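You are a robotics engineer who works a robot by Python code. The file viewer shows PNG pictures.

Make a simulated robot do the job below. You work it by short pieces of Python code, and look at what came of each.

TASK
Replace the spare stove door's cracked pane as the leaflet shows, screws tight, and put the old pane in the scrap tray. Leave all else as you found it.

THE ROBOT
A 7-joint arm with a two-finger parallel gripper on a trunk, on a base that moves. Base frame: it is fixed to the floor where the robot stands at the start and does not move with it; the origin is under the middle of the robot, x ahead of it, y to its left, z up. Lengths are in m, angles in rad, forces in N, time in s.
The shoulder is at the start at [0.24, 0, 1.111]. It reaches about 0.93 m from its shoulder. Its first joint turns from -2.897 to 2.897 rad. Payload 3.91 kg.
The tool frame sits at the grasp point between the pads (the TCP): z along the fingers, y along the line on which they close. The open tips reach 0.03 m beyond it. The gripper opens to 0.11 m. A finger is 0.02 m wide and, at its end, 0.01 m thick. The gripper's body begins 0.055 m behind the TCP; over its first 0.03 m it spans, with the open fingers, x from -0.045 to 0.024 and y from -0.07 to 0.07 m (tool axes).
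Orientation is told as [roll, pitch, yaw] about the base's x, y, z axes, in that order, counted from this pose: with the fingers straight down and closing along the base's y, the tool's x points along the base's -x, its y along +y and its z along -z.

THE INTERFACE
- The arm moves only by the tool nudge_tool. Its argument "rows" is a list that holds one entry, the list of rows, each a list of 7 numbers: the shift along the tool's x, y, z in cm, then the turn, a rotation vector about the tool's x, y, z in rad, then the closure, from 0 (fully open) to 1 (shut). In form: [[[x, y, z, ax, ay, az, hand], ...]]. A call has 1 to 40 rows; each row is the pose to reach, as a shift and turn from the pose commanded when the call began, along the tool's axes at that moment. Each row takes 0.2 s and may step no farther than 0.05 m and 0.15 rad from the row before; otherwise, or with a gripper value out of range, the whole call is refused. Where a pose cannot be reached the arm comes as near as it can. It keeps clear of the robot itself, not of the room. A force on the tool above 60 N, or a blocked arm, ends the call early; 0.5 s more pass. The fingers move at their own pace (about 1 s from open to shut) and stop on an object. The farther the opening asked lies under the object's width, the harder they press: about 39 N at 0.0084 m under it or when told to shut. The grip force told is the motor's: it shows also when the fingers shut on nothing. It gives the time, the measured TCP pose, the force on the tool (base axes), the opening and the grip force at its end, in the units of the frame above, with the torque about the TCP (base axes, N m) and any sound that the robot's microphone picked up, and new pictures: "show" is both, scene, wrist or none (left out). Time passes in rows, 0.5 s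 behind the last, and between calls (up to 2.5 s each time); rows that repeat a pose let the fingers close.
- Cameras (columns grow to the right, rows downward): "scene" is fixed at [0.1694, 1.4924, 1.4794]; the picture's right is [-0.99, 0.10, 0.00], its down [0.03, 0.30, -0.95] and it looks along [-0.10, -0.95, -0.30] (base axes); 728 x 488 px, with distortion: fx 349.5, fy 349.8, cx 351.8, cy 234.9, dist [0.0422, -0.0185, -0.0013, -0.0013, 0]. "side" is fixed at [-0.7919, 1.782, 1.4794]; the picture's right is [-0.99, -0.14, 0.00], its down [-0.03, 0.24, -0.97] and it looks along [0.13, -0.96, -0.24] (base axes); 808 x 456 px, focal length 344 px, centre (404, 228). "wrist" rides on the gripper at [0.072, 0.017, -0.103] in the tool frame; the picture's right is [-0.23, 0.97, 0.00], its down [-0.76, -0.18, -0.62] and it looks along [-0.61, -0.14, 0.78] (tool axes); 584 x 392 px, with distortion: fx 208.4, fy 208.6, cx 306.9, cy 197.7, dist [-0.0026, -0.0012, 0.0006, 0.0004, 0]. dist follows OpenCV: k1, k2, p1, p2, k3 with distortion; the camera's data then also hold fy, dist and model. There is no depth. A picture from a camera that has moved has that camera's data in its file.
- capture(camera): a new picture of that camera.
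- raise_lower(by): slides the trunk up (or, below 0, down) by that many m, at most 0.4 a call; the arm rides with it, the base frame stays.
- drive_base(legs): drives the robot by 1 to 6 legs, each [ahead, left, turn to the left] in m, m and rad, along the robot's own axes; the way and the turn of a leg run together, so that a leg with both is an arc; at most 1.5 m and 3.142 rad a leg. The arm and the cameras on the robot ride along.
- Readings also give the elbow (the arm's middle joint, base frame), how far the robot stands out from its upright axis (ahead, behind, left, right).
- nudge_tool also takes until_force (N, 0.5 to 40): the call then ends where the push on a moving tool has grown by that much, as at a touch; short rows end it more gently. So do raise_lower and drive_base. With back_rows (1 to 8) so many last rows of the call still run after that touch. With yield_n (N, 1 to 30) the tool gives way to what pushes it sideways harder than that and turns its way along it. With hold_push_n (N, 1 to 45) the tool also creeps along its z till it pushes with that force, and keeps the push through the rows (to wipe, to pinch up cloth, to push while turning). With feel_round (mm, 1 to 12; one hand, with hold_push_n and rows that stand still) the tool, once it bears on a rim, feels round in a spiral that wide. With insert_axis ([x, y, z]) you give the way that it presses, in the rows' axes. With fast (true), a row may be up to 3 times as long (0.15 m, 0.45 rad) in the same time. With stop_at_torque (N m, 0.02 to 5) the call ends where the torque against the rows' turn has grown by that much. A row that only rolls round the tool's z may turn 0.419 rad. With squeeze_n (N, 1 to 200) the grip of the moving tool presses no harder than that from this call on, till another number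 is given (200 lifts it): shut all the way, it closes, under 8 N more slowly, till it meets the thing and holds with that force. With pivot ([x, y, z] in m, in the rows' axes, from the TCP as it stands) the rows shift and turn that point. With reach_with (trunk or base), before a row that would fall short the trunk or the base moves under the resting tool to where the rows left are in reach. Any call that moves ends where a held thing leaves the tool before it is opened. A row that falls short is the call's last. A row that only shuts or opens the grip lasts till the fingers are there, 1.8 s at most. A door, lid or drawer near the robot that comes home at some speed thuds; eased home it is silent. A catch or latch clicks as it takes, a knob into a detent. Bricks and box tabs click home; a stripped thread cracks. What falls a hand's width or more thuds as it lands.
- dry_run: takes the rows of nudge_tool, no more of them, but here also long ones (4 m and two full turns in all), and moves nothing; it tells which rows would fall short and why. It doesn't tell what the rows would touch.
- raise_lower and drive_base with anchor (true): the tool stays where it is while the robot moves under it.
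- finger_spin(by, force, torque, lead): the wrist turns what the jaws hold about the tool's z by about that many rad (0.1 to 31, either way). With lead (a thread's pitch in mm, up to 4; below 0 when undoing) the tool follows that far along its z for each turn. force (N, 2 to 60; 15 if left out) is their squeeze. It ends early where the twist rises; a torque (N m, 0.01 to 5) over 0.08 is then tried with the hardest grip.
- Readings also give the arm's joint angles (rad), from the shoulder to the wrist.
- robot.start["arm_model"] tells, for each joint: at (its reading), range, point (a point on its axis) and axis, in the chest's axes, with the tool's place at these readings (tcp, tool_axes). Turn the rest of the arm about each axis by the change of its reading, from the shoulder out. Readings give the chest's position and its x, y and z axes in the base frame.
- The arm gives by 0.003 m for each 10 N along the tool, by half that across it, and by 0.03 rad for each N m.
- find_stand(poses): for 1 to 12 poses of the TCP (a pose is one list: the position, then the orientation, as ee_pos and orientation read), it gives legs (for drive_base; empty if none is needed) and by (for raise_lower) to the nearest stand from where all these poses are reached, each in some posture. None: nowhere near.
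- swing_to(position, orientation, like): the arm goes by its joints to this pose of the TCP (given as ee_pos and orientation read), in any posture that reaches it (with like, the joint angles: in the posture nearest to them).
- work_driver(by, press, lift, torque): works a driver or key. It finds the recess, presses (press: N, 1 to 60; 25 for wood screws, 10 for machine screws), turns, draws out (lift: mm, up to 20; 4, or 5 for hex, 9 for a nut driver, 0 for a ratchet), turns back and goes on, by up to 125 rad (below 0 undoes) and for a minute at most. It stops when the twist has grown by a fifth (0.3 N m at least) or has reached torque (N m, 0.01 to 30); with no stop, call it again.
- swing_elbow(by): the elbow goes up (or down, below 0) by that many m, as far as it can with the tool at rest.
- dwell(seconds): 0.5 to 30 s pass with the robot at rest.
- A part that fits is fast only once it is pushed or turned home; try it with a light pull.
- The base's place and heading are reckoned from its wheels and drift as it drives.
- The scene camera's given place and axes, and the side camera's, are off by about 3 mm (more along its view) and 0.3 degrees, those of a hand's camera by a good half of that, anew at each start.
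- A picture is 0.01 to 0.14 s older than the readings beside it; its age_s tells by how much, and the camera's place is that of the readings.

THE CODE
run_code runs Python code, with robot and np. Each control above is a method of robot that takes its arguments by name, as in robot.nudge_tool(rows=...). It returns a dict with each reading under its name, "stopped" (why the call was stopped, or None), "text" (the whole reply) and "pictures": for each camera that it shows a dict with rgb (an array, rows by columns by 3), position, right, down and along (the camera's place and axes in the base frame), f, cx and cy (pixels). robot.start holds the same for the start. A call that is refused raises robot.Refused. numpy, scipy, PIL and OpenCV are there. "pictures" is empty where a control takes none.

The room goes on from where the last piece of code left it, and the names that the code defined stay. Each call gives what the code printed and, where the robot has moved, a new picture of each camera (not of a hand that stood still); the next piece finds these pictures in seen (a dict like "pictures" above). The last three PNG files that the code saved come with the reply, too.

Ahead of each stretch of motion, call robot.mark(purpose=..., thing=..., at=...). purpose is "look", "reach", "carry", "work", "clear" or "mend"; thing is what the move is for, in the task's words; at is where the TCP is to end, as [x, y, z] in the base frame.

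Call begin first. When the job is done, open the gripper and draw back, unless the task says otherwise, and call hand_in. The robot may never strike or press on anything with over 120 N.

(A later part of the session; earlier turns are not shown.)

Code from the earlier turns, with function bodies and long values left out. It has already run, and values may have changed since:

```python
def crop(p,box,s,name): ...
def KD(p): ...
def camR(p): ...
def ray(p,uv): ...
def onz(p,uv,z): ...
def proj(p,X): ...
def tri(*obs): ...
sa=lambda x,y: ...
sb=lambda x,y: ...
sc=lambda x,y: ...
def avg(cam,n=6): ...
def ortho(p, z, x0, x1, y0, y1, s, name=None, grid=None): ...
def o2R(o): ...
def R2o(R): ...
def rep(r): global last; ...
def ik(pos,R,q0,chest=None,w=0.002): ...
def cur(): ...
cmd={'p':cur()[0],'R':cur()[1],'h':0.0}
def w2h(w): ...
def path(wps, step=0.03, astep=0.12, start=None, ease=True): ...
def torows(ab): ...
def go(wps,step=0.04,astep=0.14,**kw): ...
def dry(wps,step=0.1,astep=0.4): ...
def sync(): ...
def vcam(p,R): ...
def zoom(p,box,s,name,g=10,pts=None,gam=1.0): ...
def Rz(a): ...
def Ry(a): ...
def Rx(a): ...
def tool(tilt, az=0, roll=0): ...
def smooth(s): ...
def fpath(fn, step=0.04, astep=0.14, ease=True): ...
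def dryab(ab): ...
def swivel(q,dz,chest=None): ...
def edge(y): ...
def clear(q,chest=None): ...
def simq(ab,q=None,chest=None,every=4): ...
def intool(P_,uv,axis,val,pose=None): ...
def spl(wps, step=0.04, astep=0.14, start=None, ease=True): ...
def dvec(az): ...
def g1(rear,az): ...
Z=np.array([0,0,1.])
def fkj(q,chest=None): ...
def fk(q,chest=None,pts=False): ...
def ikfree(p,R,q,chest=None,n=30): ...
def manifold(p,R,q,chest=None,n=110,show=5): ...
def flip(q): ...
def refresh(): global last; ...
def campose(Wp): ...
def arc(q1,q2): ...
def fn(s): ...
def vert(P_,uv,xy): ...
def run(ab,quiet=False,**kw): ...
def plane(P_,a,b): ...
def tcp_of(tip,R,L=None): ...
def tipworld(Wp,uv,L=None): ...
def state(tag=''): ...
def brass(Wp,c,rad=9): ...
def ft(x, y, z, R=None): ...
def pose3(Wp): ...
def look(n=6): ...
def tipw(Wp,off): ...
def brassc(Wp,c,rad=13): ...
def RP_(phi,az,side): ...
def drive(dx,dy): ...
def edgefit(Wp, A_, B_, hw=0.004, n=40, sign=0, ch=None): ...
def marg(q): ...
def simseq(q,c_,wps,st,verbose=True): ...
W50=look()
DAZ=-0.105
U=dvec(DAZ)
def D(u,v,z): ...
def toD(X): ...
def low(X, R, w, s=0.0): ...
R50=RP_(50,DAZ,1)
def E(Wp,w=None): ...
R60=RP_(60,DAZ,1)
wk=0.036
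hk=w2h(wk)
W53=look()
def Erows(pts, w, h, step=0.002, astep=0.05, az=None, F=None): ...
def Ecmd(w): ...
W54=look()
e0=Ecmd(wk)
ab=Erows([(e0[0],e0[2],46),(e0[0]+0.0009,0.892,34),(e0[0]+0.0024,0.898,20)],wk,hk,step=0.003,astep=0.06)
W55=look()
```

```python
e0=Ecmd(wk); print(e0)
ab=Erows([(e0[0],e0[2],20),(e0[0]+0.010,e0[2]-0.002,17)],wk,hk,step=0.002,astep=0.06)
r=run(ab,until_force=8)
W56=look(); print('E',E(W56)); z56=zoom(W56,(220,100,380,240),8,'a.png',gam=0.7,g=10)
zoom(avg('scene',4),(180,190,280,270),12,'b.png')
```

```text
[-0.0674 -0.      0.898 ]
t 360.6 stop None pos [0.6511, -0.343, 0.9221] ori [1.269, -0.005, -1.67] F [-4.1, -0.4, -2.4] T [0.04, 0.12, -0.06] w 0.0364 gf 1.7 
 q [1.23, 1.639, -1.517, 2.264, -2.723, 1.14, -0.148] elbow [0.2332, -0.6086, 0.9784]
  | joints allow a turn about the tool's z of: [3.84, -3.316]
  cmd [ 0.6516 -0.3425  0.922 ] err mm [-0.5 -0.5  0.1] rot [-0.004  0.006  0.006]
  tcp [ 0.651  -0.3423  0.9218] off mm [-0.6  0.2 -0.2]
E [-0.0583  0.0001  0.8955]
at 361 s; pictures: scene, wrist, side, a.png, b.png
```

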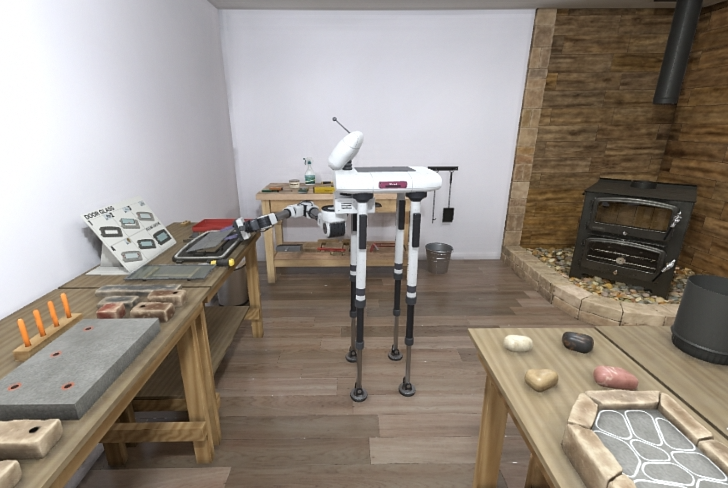

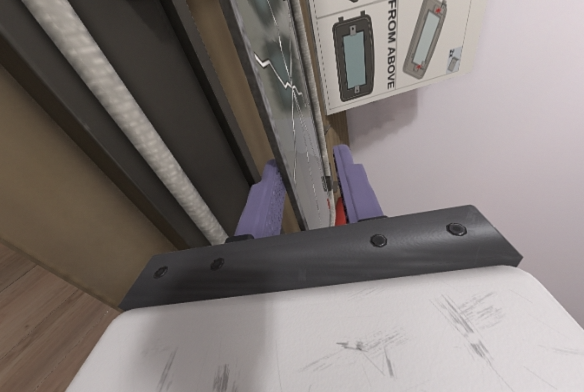

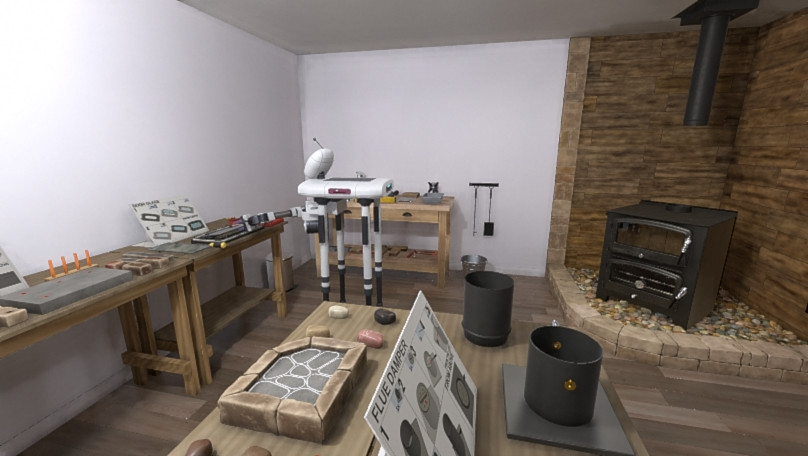

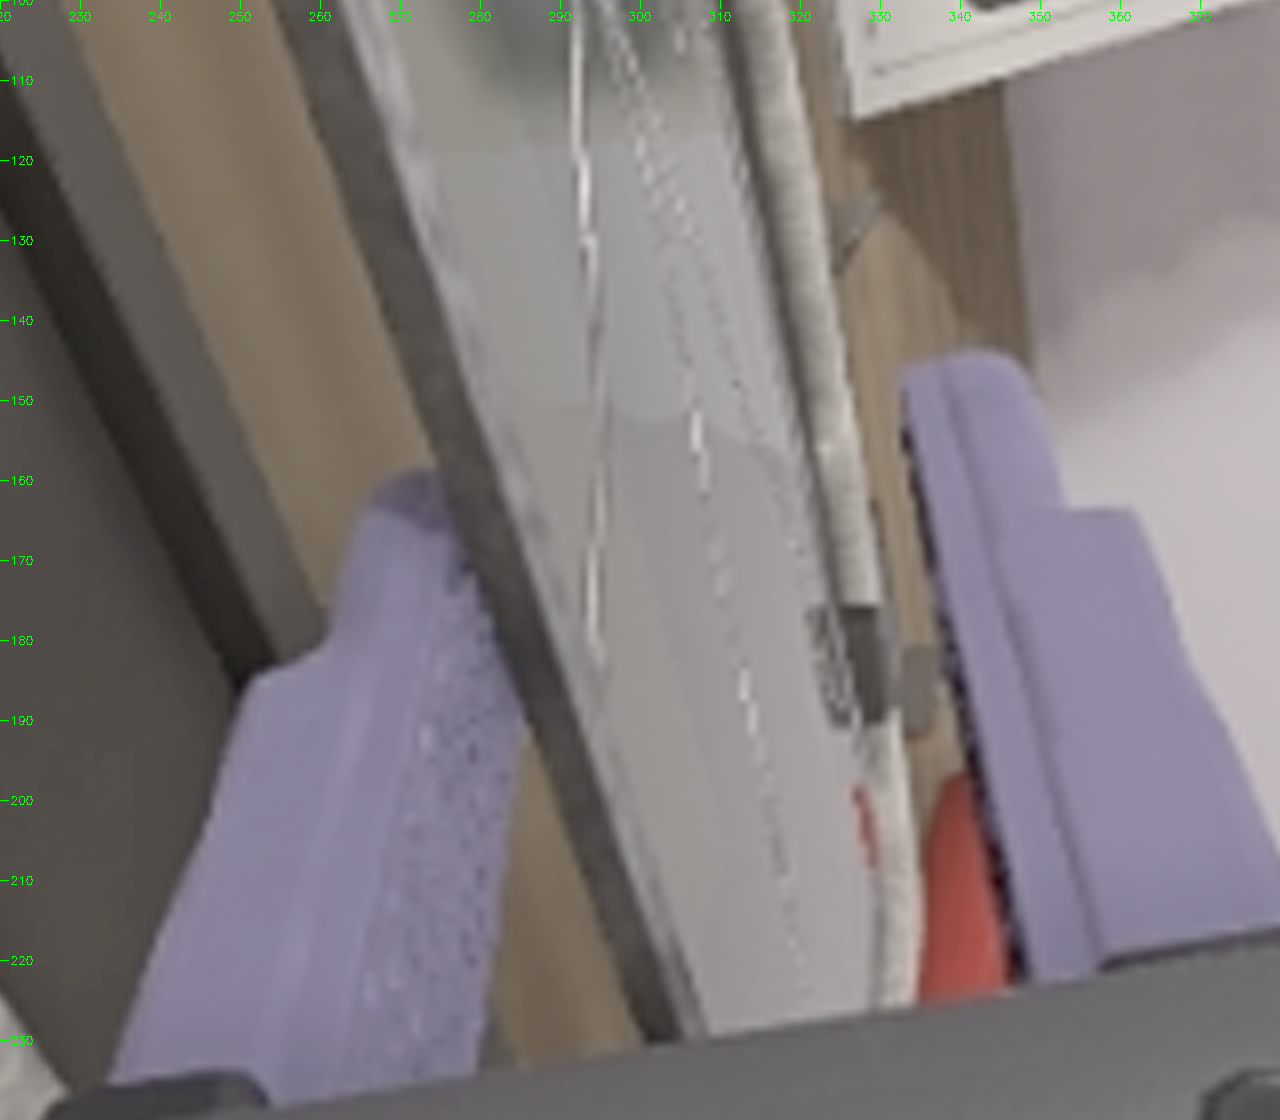

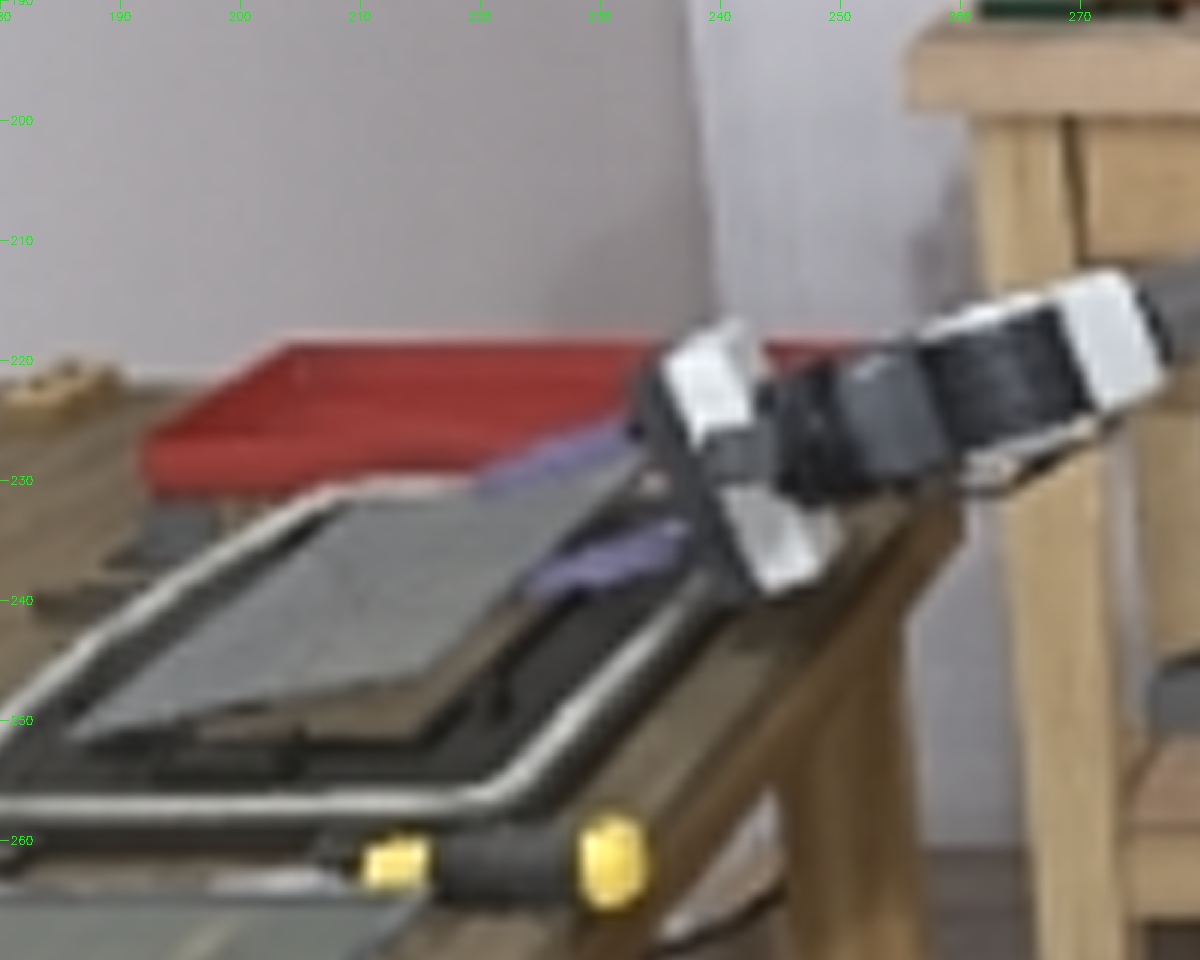

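```python
R17=RP_(17,DAZ,1); pO=D(-0.0665,0,0.9188)
r=run(path([(pO,R17,None,0.004)]),until_force=8)
assert not r['stopped']
W57=look(2)
r=run([(pO,R17,w2h(0.024)),(pO,R17,w2h(0.014)),(pO,R17,1.0)],squeeze_n=200)
W58=look(); z58=zoom(W58,(200,0,400,240),5,'a.png',gam=0.7,g=10)
zoom(avg('scene',4),(180,190,280,270),12,'b.png')
```

```text
t 361.9 stop None pos [0.6655, -0.3441, 0.918] ori [1.27, -0.006, -1.669] F [-2.6, 0.3, -2.3] T [0.05, 0.05, -0.08] w 0.0364 gf 1.5 
 q [1.208, 1.63, -1.527, 2.218, -2.733, 1.117, -0.157] elbow [0.2471, -0.6076, 0.9775]
  | joints allow a turn about the tool's z of: [3.84, -3.316]
  cmd [ 0.6659 -0.344   0.9188] err mm [-0.4 -0.1 -0.8] rot [-0.006  0.005  0.007]
  tcp [ 0.6652 -0.3437  0.918 ] off mm [-0.7  0.3 -0.8]
t 363.9 stop None pos [0.6657, -0.3441, 0.9182] ori [1.268, -0.001, -1.672] F [-1.1, 0.2, 0.0] T [0.13, 0.15, -0.07] w 0.0048 gf 38.8 
 q [1.208, 1.628, -1.524, 2.218, -2.73, 1.119, -0.155] elbow [0.2481, -0.6057, 0.9744]
  | mean force: [-1.52, 0.2, -1.56]
  | joints allow a turn about the tool's z of: [3.84, -3.316]
  cmd [ 0.6659 -0.344   0.9188] err mm [-0.2 -0.1 -0.6] rot [-0.     0.006  0.004]
  tcp [ 0.6657 -0.3438  0.9185] off mm [-0.2  0.3 -0.3]
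at 364 s; pictures: scene, wrist, side, a.png, b.png
```

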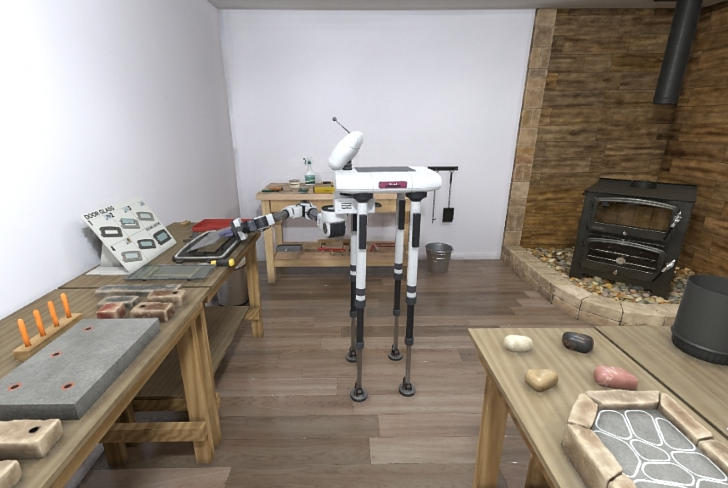

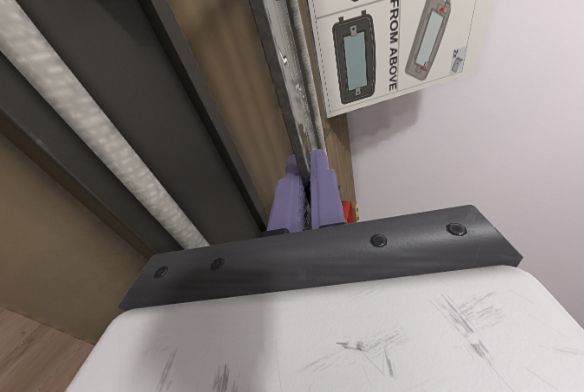

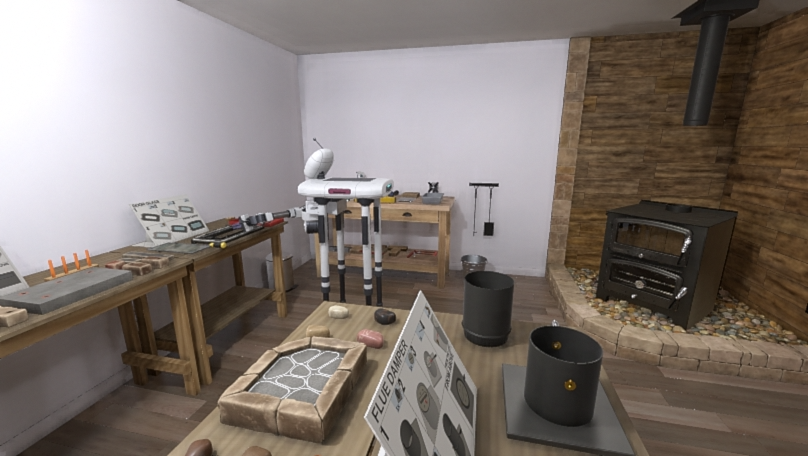

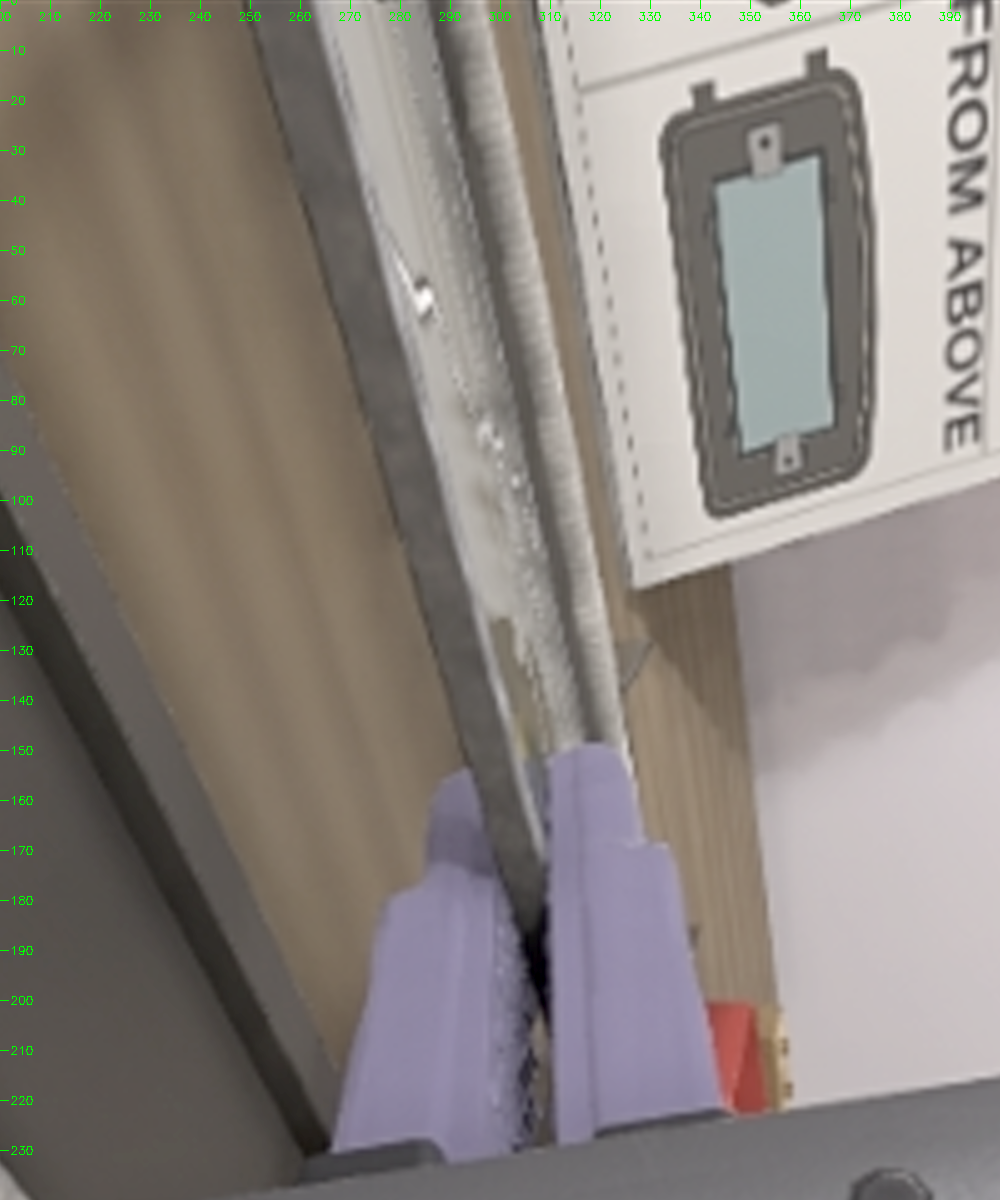

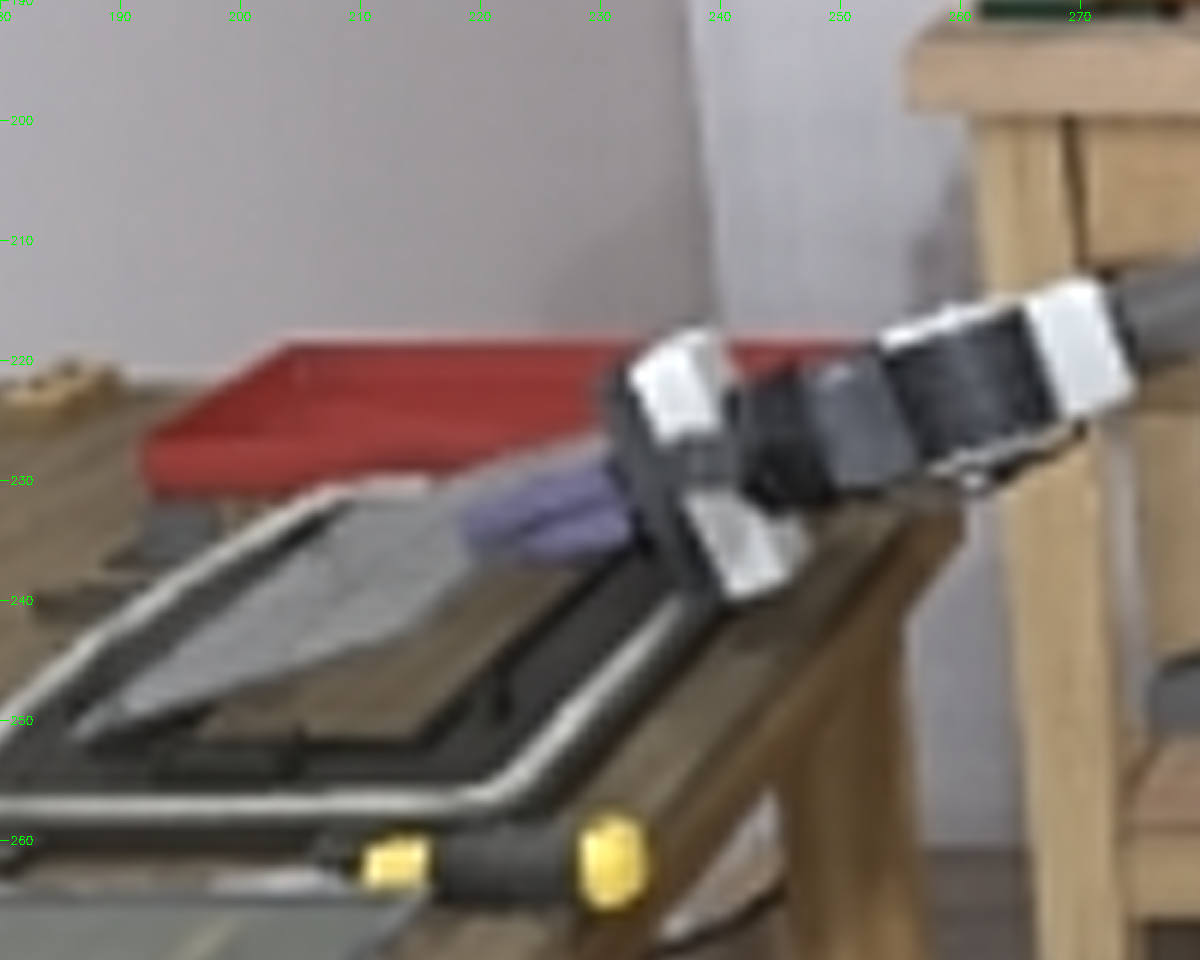

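```python
robot.mark(purpose='carry',thing='cracked pane',at=[0.735,-0.65,0.92])
r=run(spl([(pO-0.002*U+0.01*Z,R17,None),(pO-0.006*U+0.055*Z,R17,None)],step=0.01))
W59=look(); z59=zoom(W59,(200,0,400,240),5,'a.png',gam=0.7,g=10)
zoom(avg('scene',4),(180,190,280,270),12,'b.png')
ortho(W50,0.88,0.6,0.98,-0.9,-0.5,2500,'c.png',0.025)
```

```text
t 365.6 stop None pos [0.6608, -0.3451, 0.9738] ori [1.272, -0.005, -1.668] F [0.7, 0.5, -6.0] T [0.06, 0.43, -0.03] w 0.0048 gf 38.7 
 q [1.222, 1.728, -1.414, 2.211, -2.574, 1.122, -0.19] elbow [0.2409, -0.6057, 1.017]
  | joints allow a turn about the tool's z of: [4.014, -0.873]
  cmd [ 0.6599 -0.3434  0.9738] err mm [ 0.9 -1.7  0. ] rot [-0.005  0.003  0.008]
  tcp [ 0.6605 -0.3438  0.9739] off mm [ 0.6 -0.4  0.1]
at 366 s; pictures: scene, wrist, side, a.png, b.png, c.png
```

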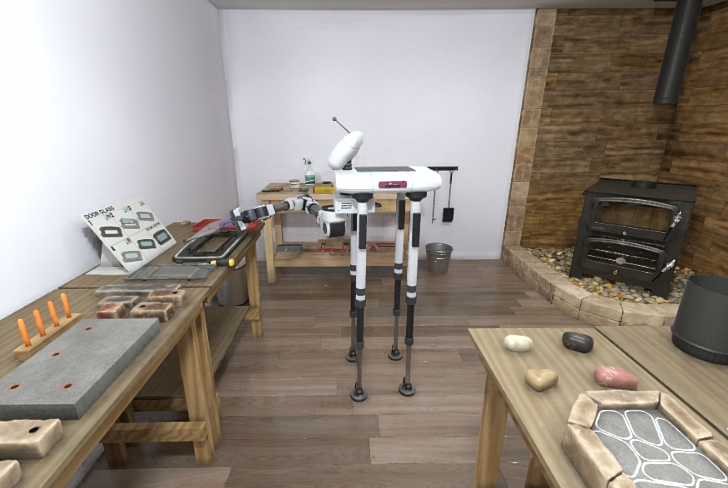

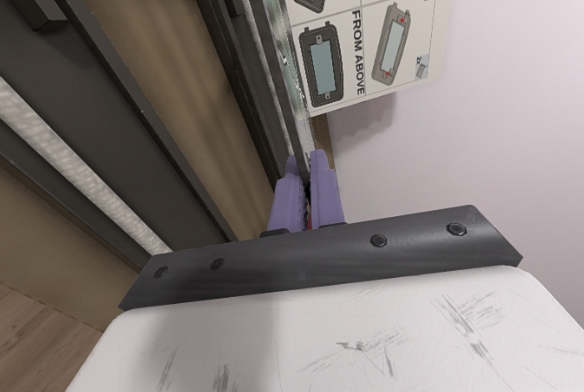

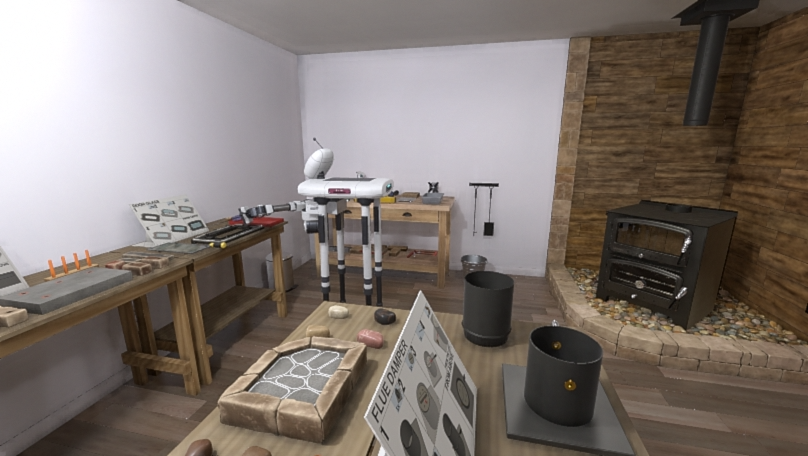

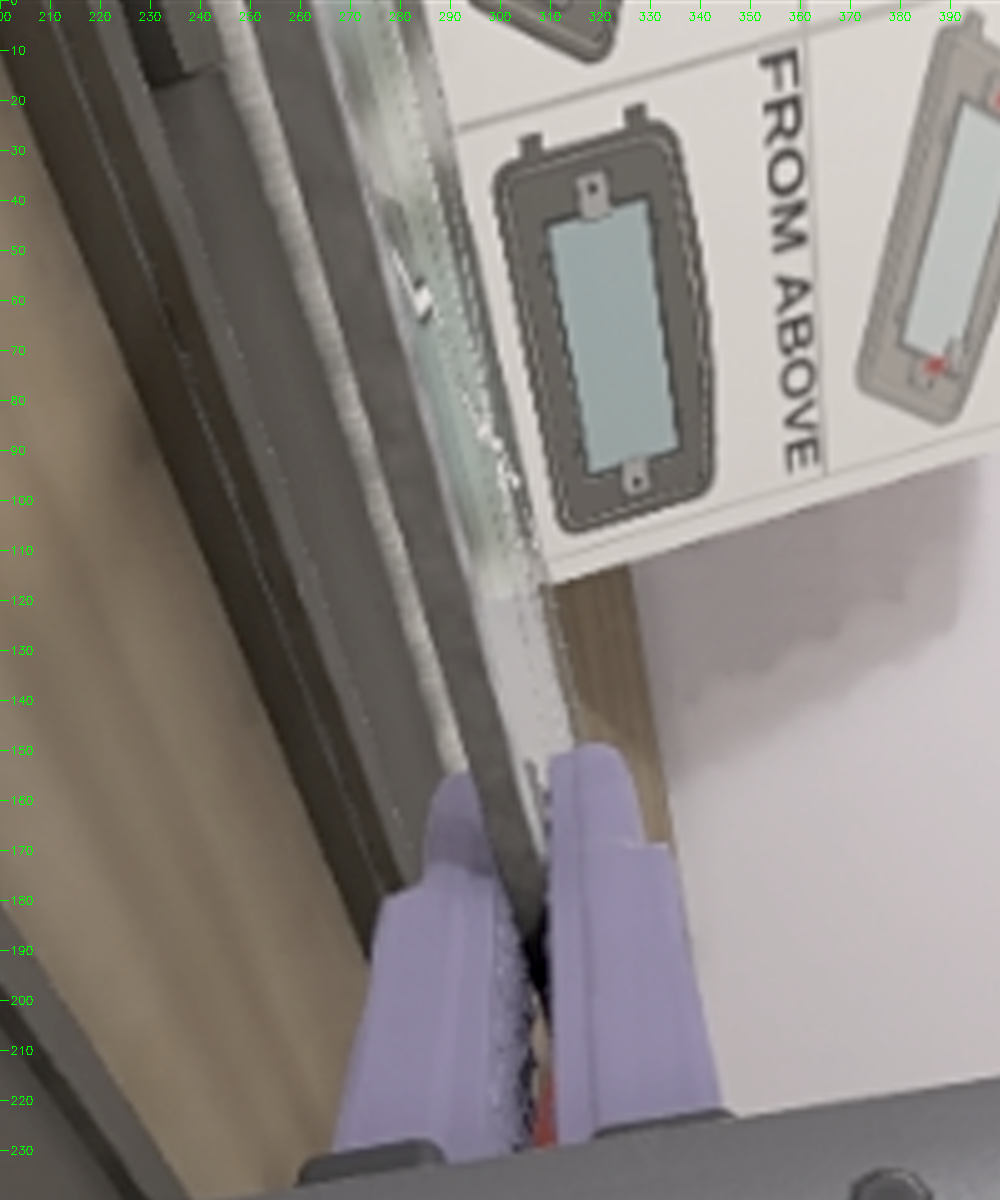

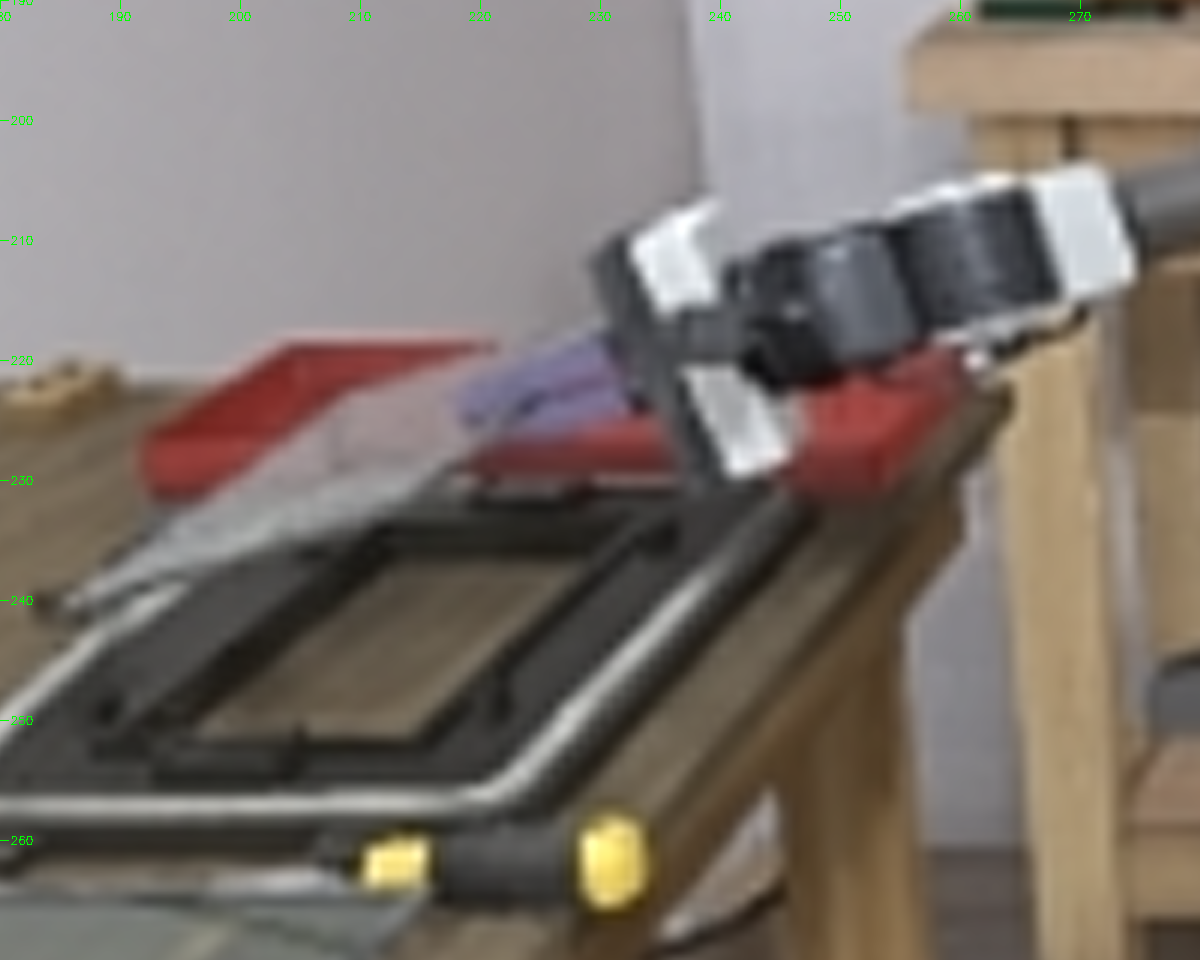

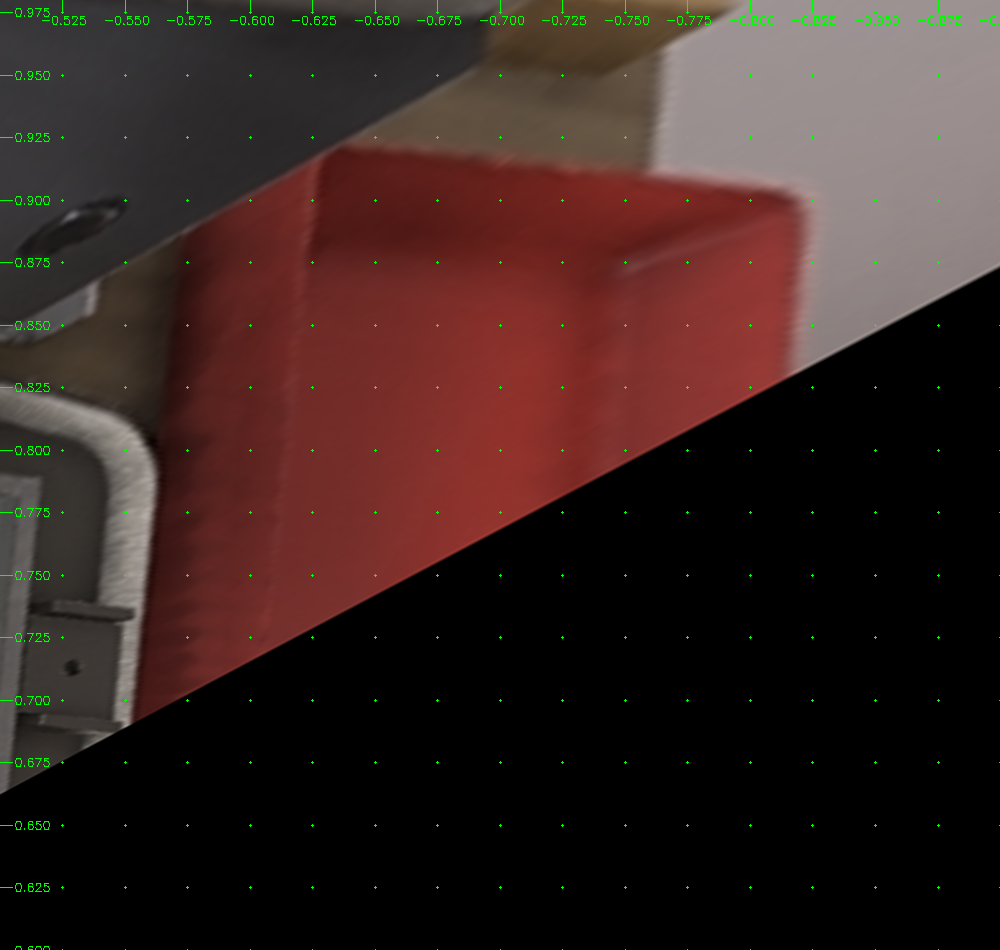

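```python
CT=np.array([0.7295,-0.704,0]); TAZ=-0.107-np.pi/2; TT=dvec(TAZ); TX=np.array([-TT[1],TT[0],0])
def FT(t,z): return CT+t*TT+z*Z
def toT(X): X=np.array(X)-CT; return np.array([X@TT,X@TX,X[2]])
R22=RP_(22,TAZ,1); FE=np.array([0,-0.0025,0.151])
pT=FT(0.086,0.855)-R22@FE; print(pT)
PCn=np.array([0,0,0.076]); c0=cmd['p']+cmd['R']@PCn; c1=pT+0.04*Z+R22@PCn
def fn(s):
    a=smooth(min(1,s*1.05)) *0.5+0.5*min(1,s*1.05); R=RP_(17+5*s,DAZ+(TAZ-DAZ)*a,1); c=c0+(c1-c0)*np.array([s,s,s**4]); return c-R@PCn,R,1.0
ab=fpath(fn,step=0.025,astep=0.09); dryab(ab); q=simq(ab,every=3)
b2=path([(pT,R22,None)],start=ab[-1])+Erows([(-0.032,0.886,22),(-0.042,0.873,42),(-0.054,0.8615,55),(-0.065,0.8605,62)],wk,hk,0.006,0.1,TAZ,FT); simq(b2,q); dryab(ab+b2)
```

```text
[ 0.7352 -0.6512  0.9139]
20 rows: every row is in reach
0 [ 1.23  1.73 -1.41  2.21 -2.58  1.15 -0.17] 0.0 elbow [ 0.236 -0.606  1.016] clr 0.132
3 [ 1.2   1.76 -1.43  2.14 -2.58  1.36 -0.08] 0.0 elbow [ 0.246 -0.6    1.026] clr 0.126
6 [ 1.11  1.79 -1.47  2.02 -2.58  1.58  0.  ] 0.0 elbow [ 0.273 -0.583  1.034] clr 0.117
9 [ 1.01  1.8  -1.51  1.84 -2.56  1.75  0.07] 0.0 elbow [ 0.303 -0.562  1.036] clr 0.114
12 [ 0.9   1.79 -1.55  1.59 -2.56  1.87  0.1 ] 0.0 elbow [ 0.333 -0.538  1.032] clr 0.113
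15 [ 0.77  1.77 -1.6   1.25 -2.57  1.92  0.1 ] 0.0 elbow [ 0.364 -0.508  1.024] clr 0.107
18 [ 0.64  1.73 -1.65  0.8  -2.59  1.83  0.05] 0.0 elbow [ 0.395 -0.469  1.008] clr 0.092
19 [ 0.64  1.72 -1.65  0.78 -2.6   1.8   0.04] 0.0 elbow [ 0.395 -0.471  1.006] clr 0.089
min clr 0.089
0 [ 0.65  1.7  -1.66  0.8  -2.6   1.8   0.07] 0.0 elbow [ 0.394 -0.474  0.996] clr 0.076
4 [ 0.65  1.68 -1.53  0.73 -2.46  1.77  0.02] 0.0 elbow [ 0.393 -0.476  0.993] clr 0.079
8 [ 0.62  1.68 -1.38  0.56 -2.3   1.74 -0.09] 0.0 elbow [ 0.398 -0.467  0.999] clr 0.092
10 [ 0.59  1.69 -1.32  0.46 -2.24  1.74 -0.14] 0.0 elbow [ 0.403 -0.457  1.005] clr 0.098
min clr 0.061
31 rows: every row is in reach
at 366 s; pictures: scene, wrist, side
```

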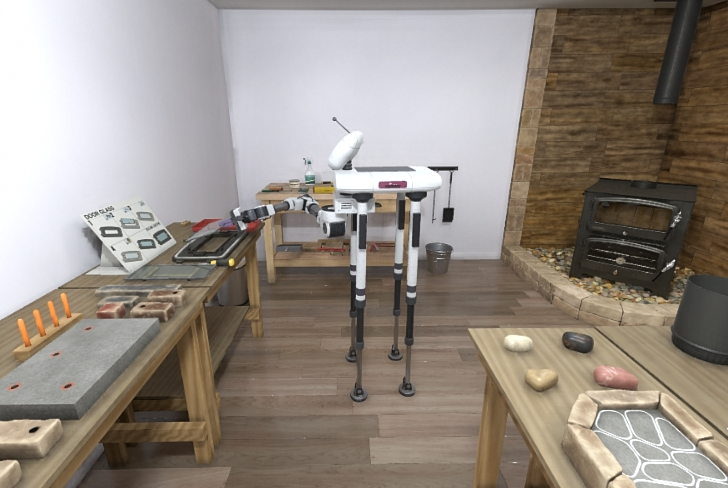

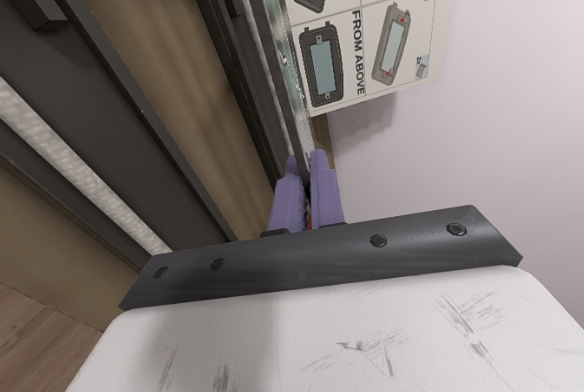

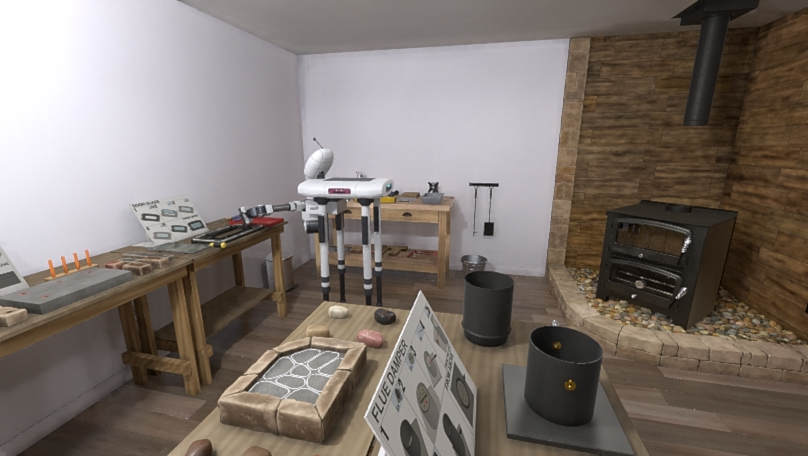

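```python
r=run(ab)
W60=look(); z60=zoom(W60,(60,0,400,260),4,'a.png',gam=0.7,g=10,pts=[FT(t,z)+x*TX for t,z in [(-0.1,0.88),(0.1,0.88),(0.095,0.855)] for x in (-0.04,0,0.04,0.08)])
zoom(avg('scene',4),(170,180,280,260),12,'b.png')
```

```text
t 370.0 stop None pos [0.7354, -0.6523, 0.9545] ori [1.184, 0.011, 3.034] F [0.2, -0.6, -5.3] T [0.41, -0.01, 0.02] w 0.0048 gf 38.8 
 q [0.623, 1.799, -1.838, 0.768, -2.396, 1.747, 0.103] elbow [0.3932, -0.4627, 1.0251]
  | joints allow a turn about the tool's z of: [2.967, -3.142]
  cmd [ 0.7352 -0.6512  0.9539] err mm [ 0.2 -1.1  0.6] rot [ 0.002 -0.011 -0.001]
  tcp [ 0.7356 -0.6519  0.9551] off mm [ 0.4 -0.7  1.2]
at 370 s; pictures: scene, wrist, side, a.png, b.png
```

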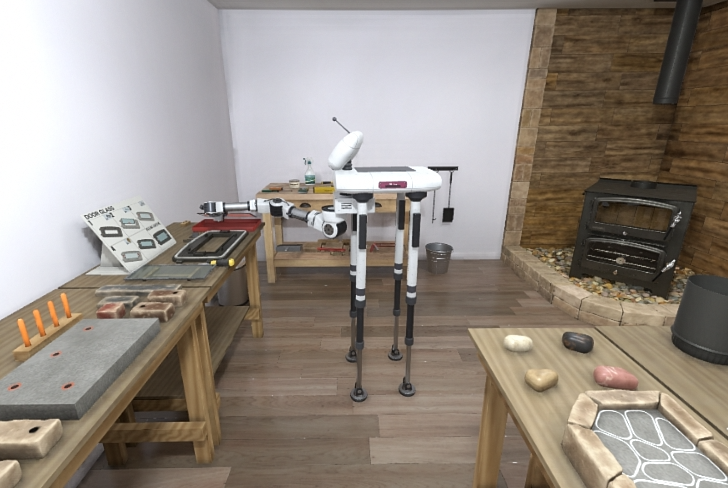

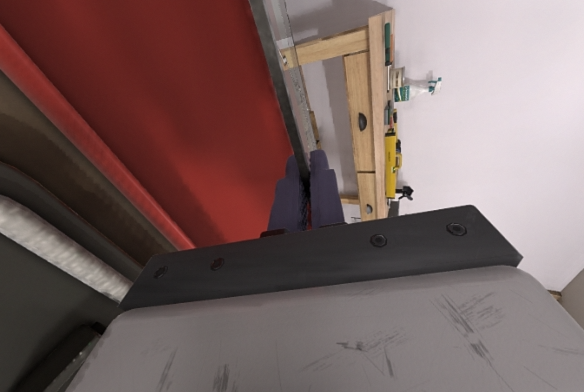

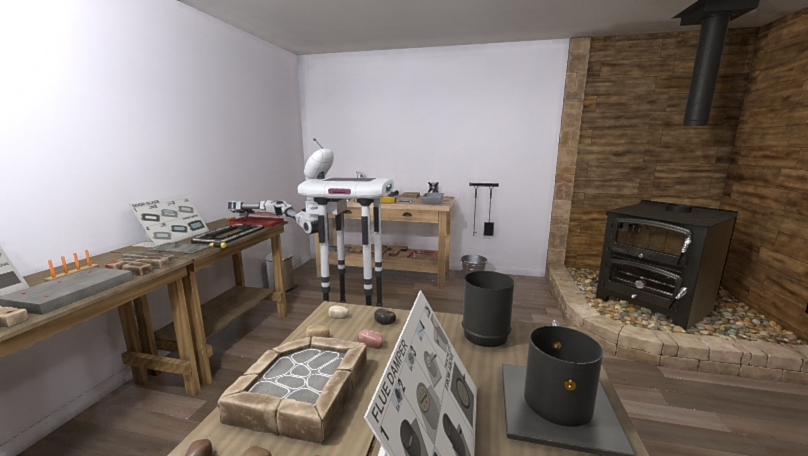

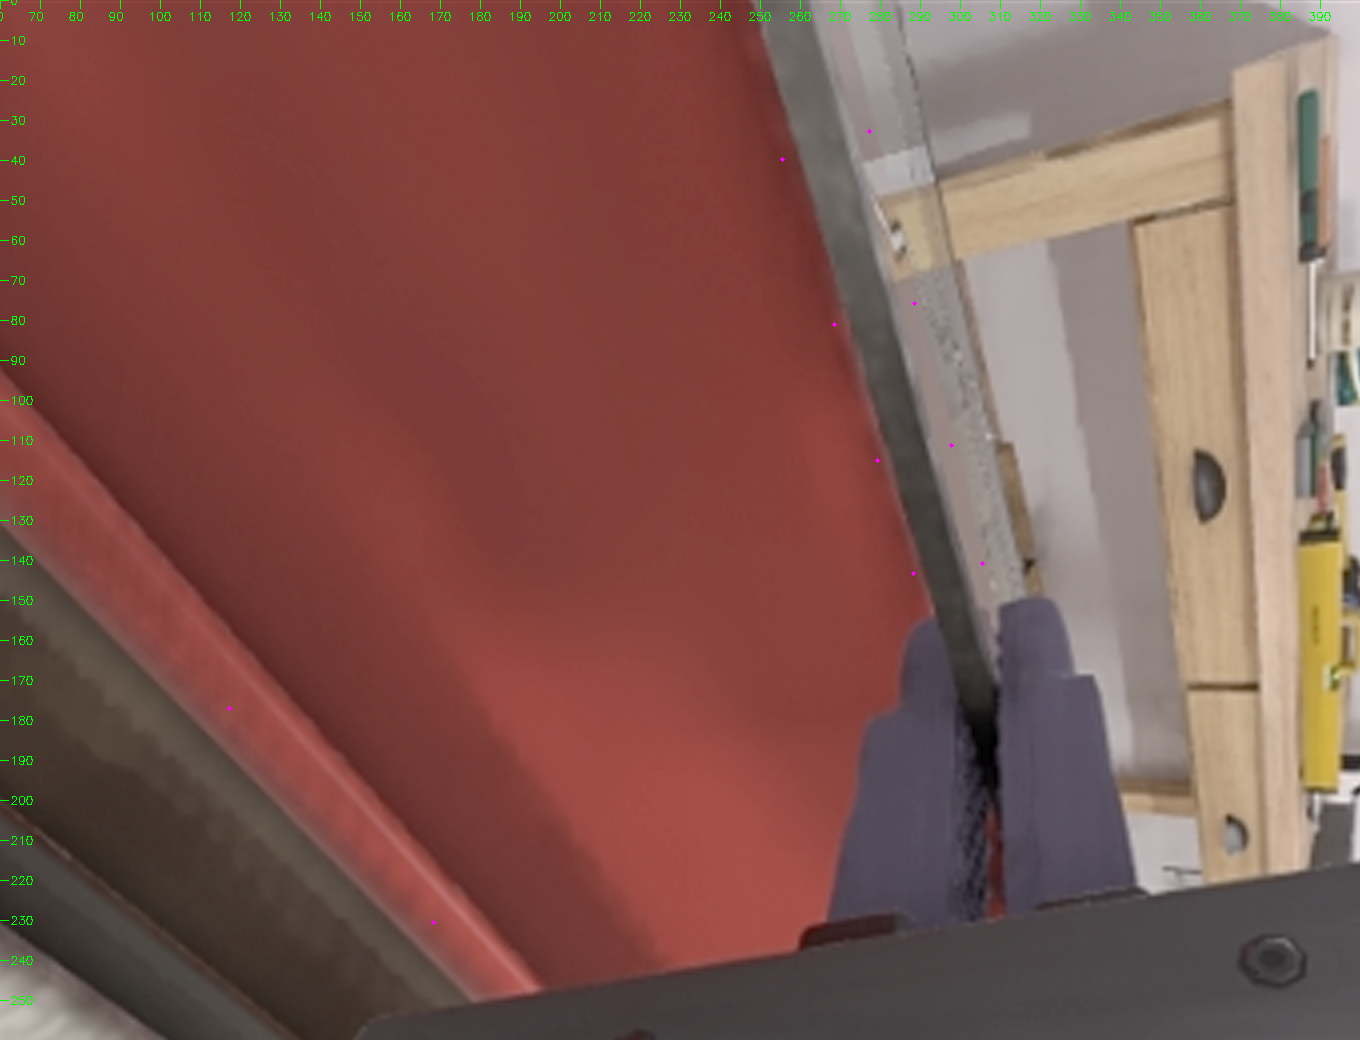

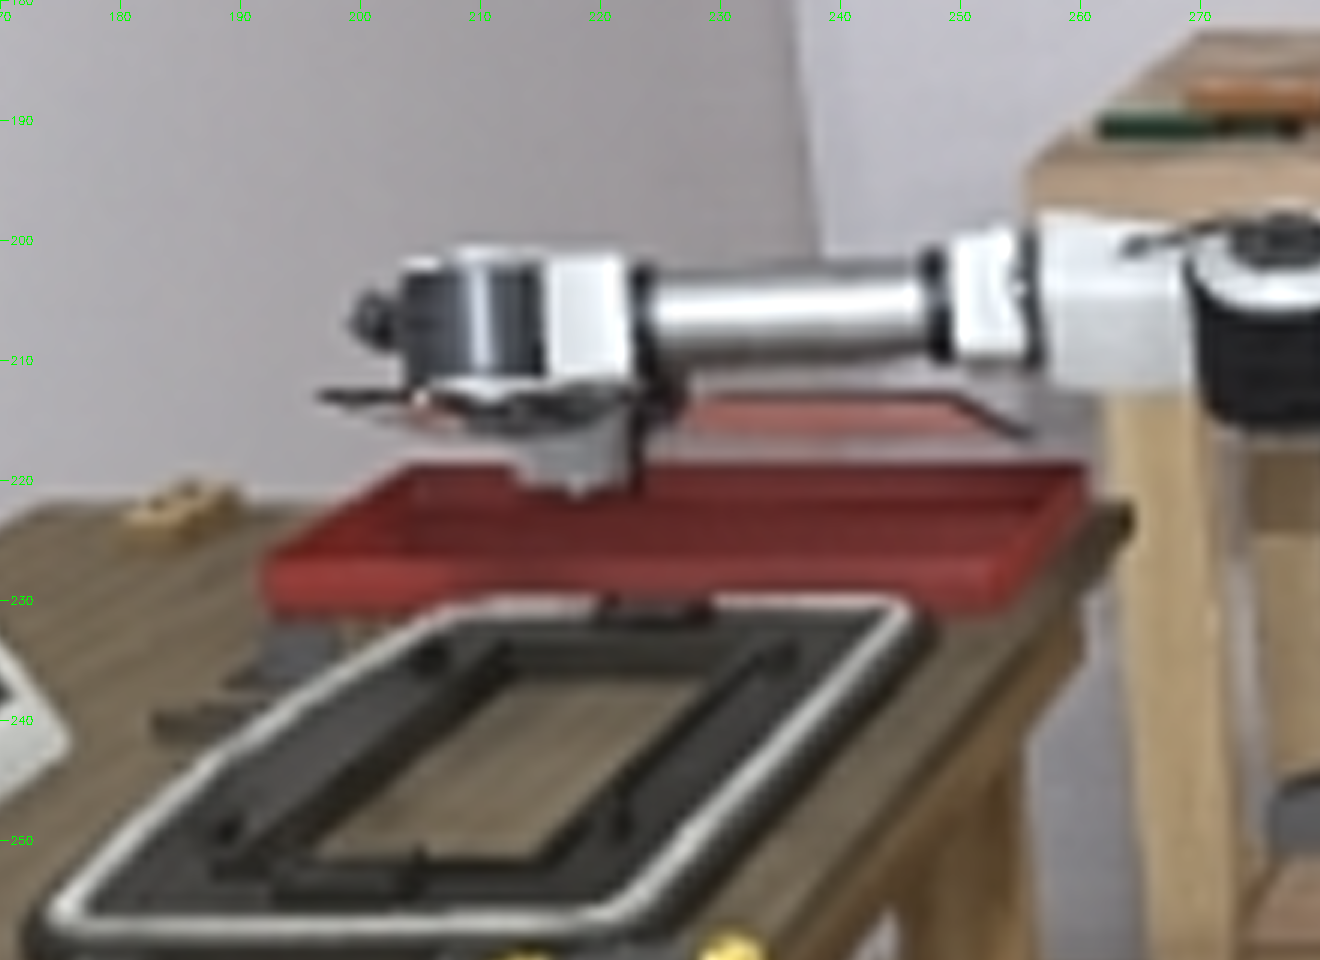

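```python
for z in (0.878,0.88,0.882,0.885): print(z,'rim in',toT(onz(W60,z60(0,368),z)),toT(onz(W60,z60(543,990),z)),'W50 near',toT(onz(W50,proj(W50,[0.85,-0.62,0.88])[0],z)),'W50 far',toT(onz(W50,proj(W50,[0.85,-0.818,0.88])[0],z)))
print('foot',toT(onz(W60,z60(0,520),0.854)),toT(onz(W60,z60(478,1001),0.854)))
print('far edge now',toT(W60['tcp']+W60['R']@FE))
print('near edge in tool',[intool(W60,z60(*a),1,y) for a,y in [((752,0),-0.0027),((812,0),0.0027),((935,618),-0.0027)]])
```

```text
0.878 rim in [-0.0931  0.0782  0.878 ] [-0.0941 -0.025   0.878 ] W50 near [-0.0922  0.1131  0.878 ] W50 far [0.1069 0.1345 0.878 ]
0.88 rim in [-0.0939  0.0781  0.88  ] [-0.0948 -0.0235  0.88  ] W50 near [-0.0964  0.1108  0.88  ] W50 far [0.1005 0.132  0.88  ]
0.882 rim in [-0.0946  0.078   0.882 ] [-0.0955 -0.0221  0.882 ] W50 near [-0.1006  0.1086  0.882 ] W50 far [0.0941 0.1295 0.882 ]
0.885 rim in [-0.0957  0.0779  0.885 ] [-0.0966 -0.0199  0.885 ] W50 near [-0.107   0.1052  0.885 ] W50 far [0.0844 0.1258 0.885 ]
foot [-0.096  0.065  0.854] [-0.0955 -0.0329  0.854 ]
far edge now [0.0864 0.0012 0.8957]
near edge in tool [array([ 0.0866, -0.0027,  0.0062]), array([0.0855, 0.0027, 0.0077]), array([ 0.0204, -0.0027,  0.0053])]
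at 370 s; pictures: none, as the robot has not moved
```

```python
FE=np.array([0,-0.0025,0.155])
r=run(path([(pT+0.012*Z-0.001*TT,R22,None,0.005),(pT-0.004*Z-0.001*TT,R22,None,0.002)]),until_force=2.2)
W61=look(); print('far edge',toT(W61['tcp']+W61['R']@FE)); zoom(avg('scene',4),(170,180,280,260),12,'b.png')
```

```text
t 373.2 stop None pos [0.7376, -0.6508, 0.9113] ori [1.193, 0.002, 3.037] F [-0.3, 0.5, -5.4] T [0.35, -0.03, 0.02] w 0.0048 gf 38.9 
 q [0.623, 1.744, -1.864, 0.789, -2.412, 1.737, 0.159] elbow [0.396, -0.4674, 1.0059]
  | joints allow a turn about the tool's z of: [2.967, -3.142]
  cmd [ 0.7353 -0.6502  0.9099] err mm [ 2.3 -0.6  1.4] rot [-0.006 -0.001  0.002]
  tcp [ 0.7376 -0.6505  0.9123] off mm [ 2.4 -0.2  2.4]
far edge [0.089  0.0028 0.8528]
at 373 s; pictures: scene, wrist, side, b.png
```

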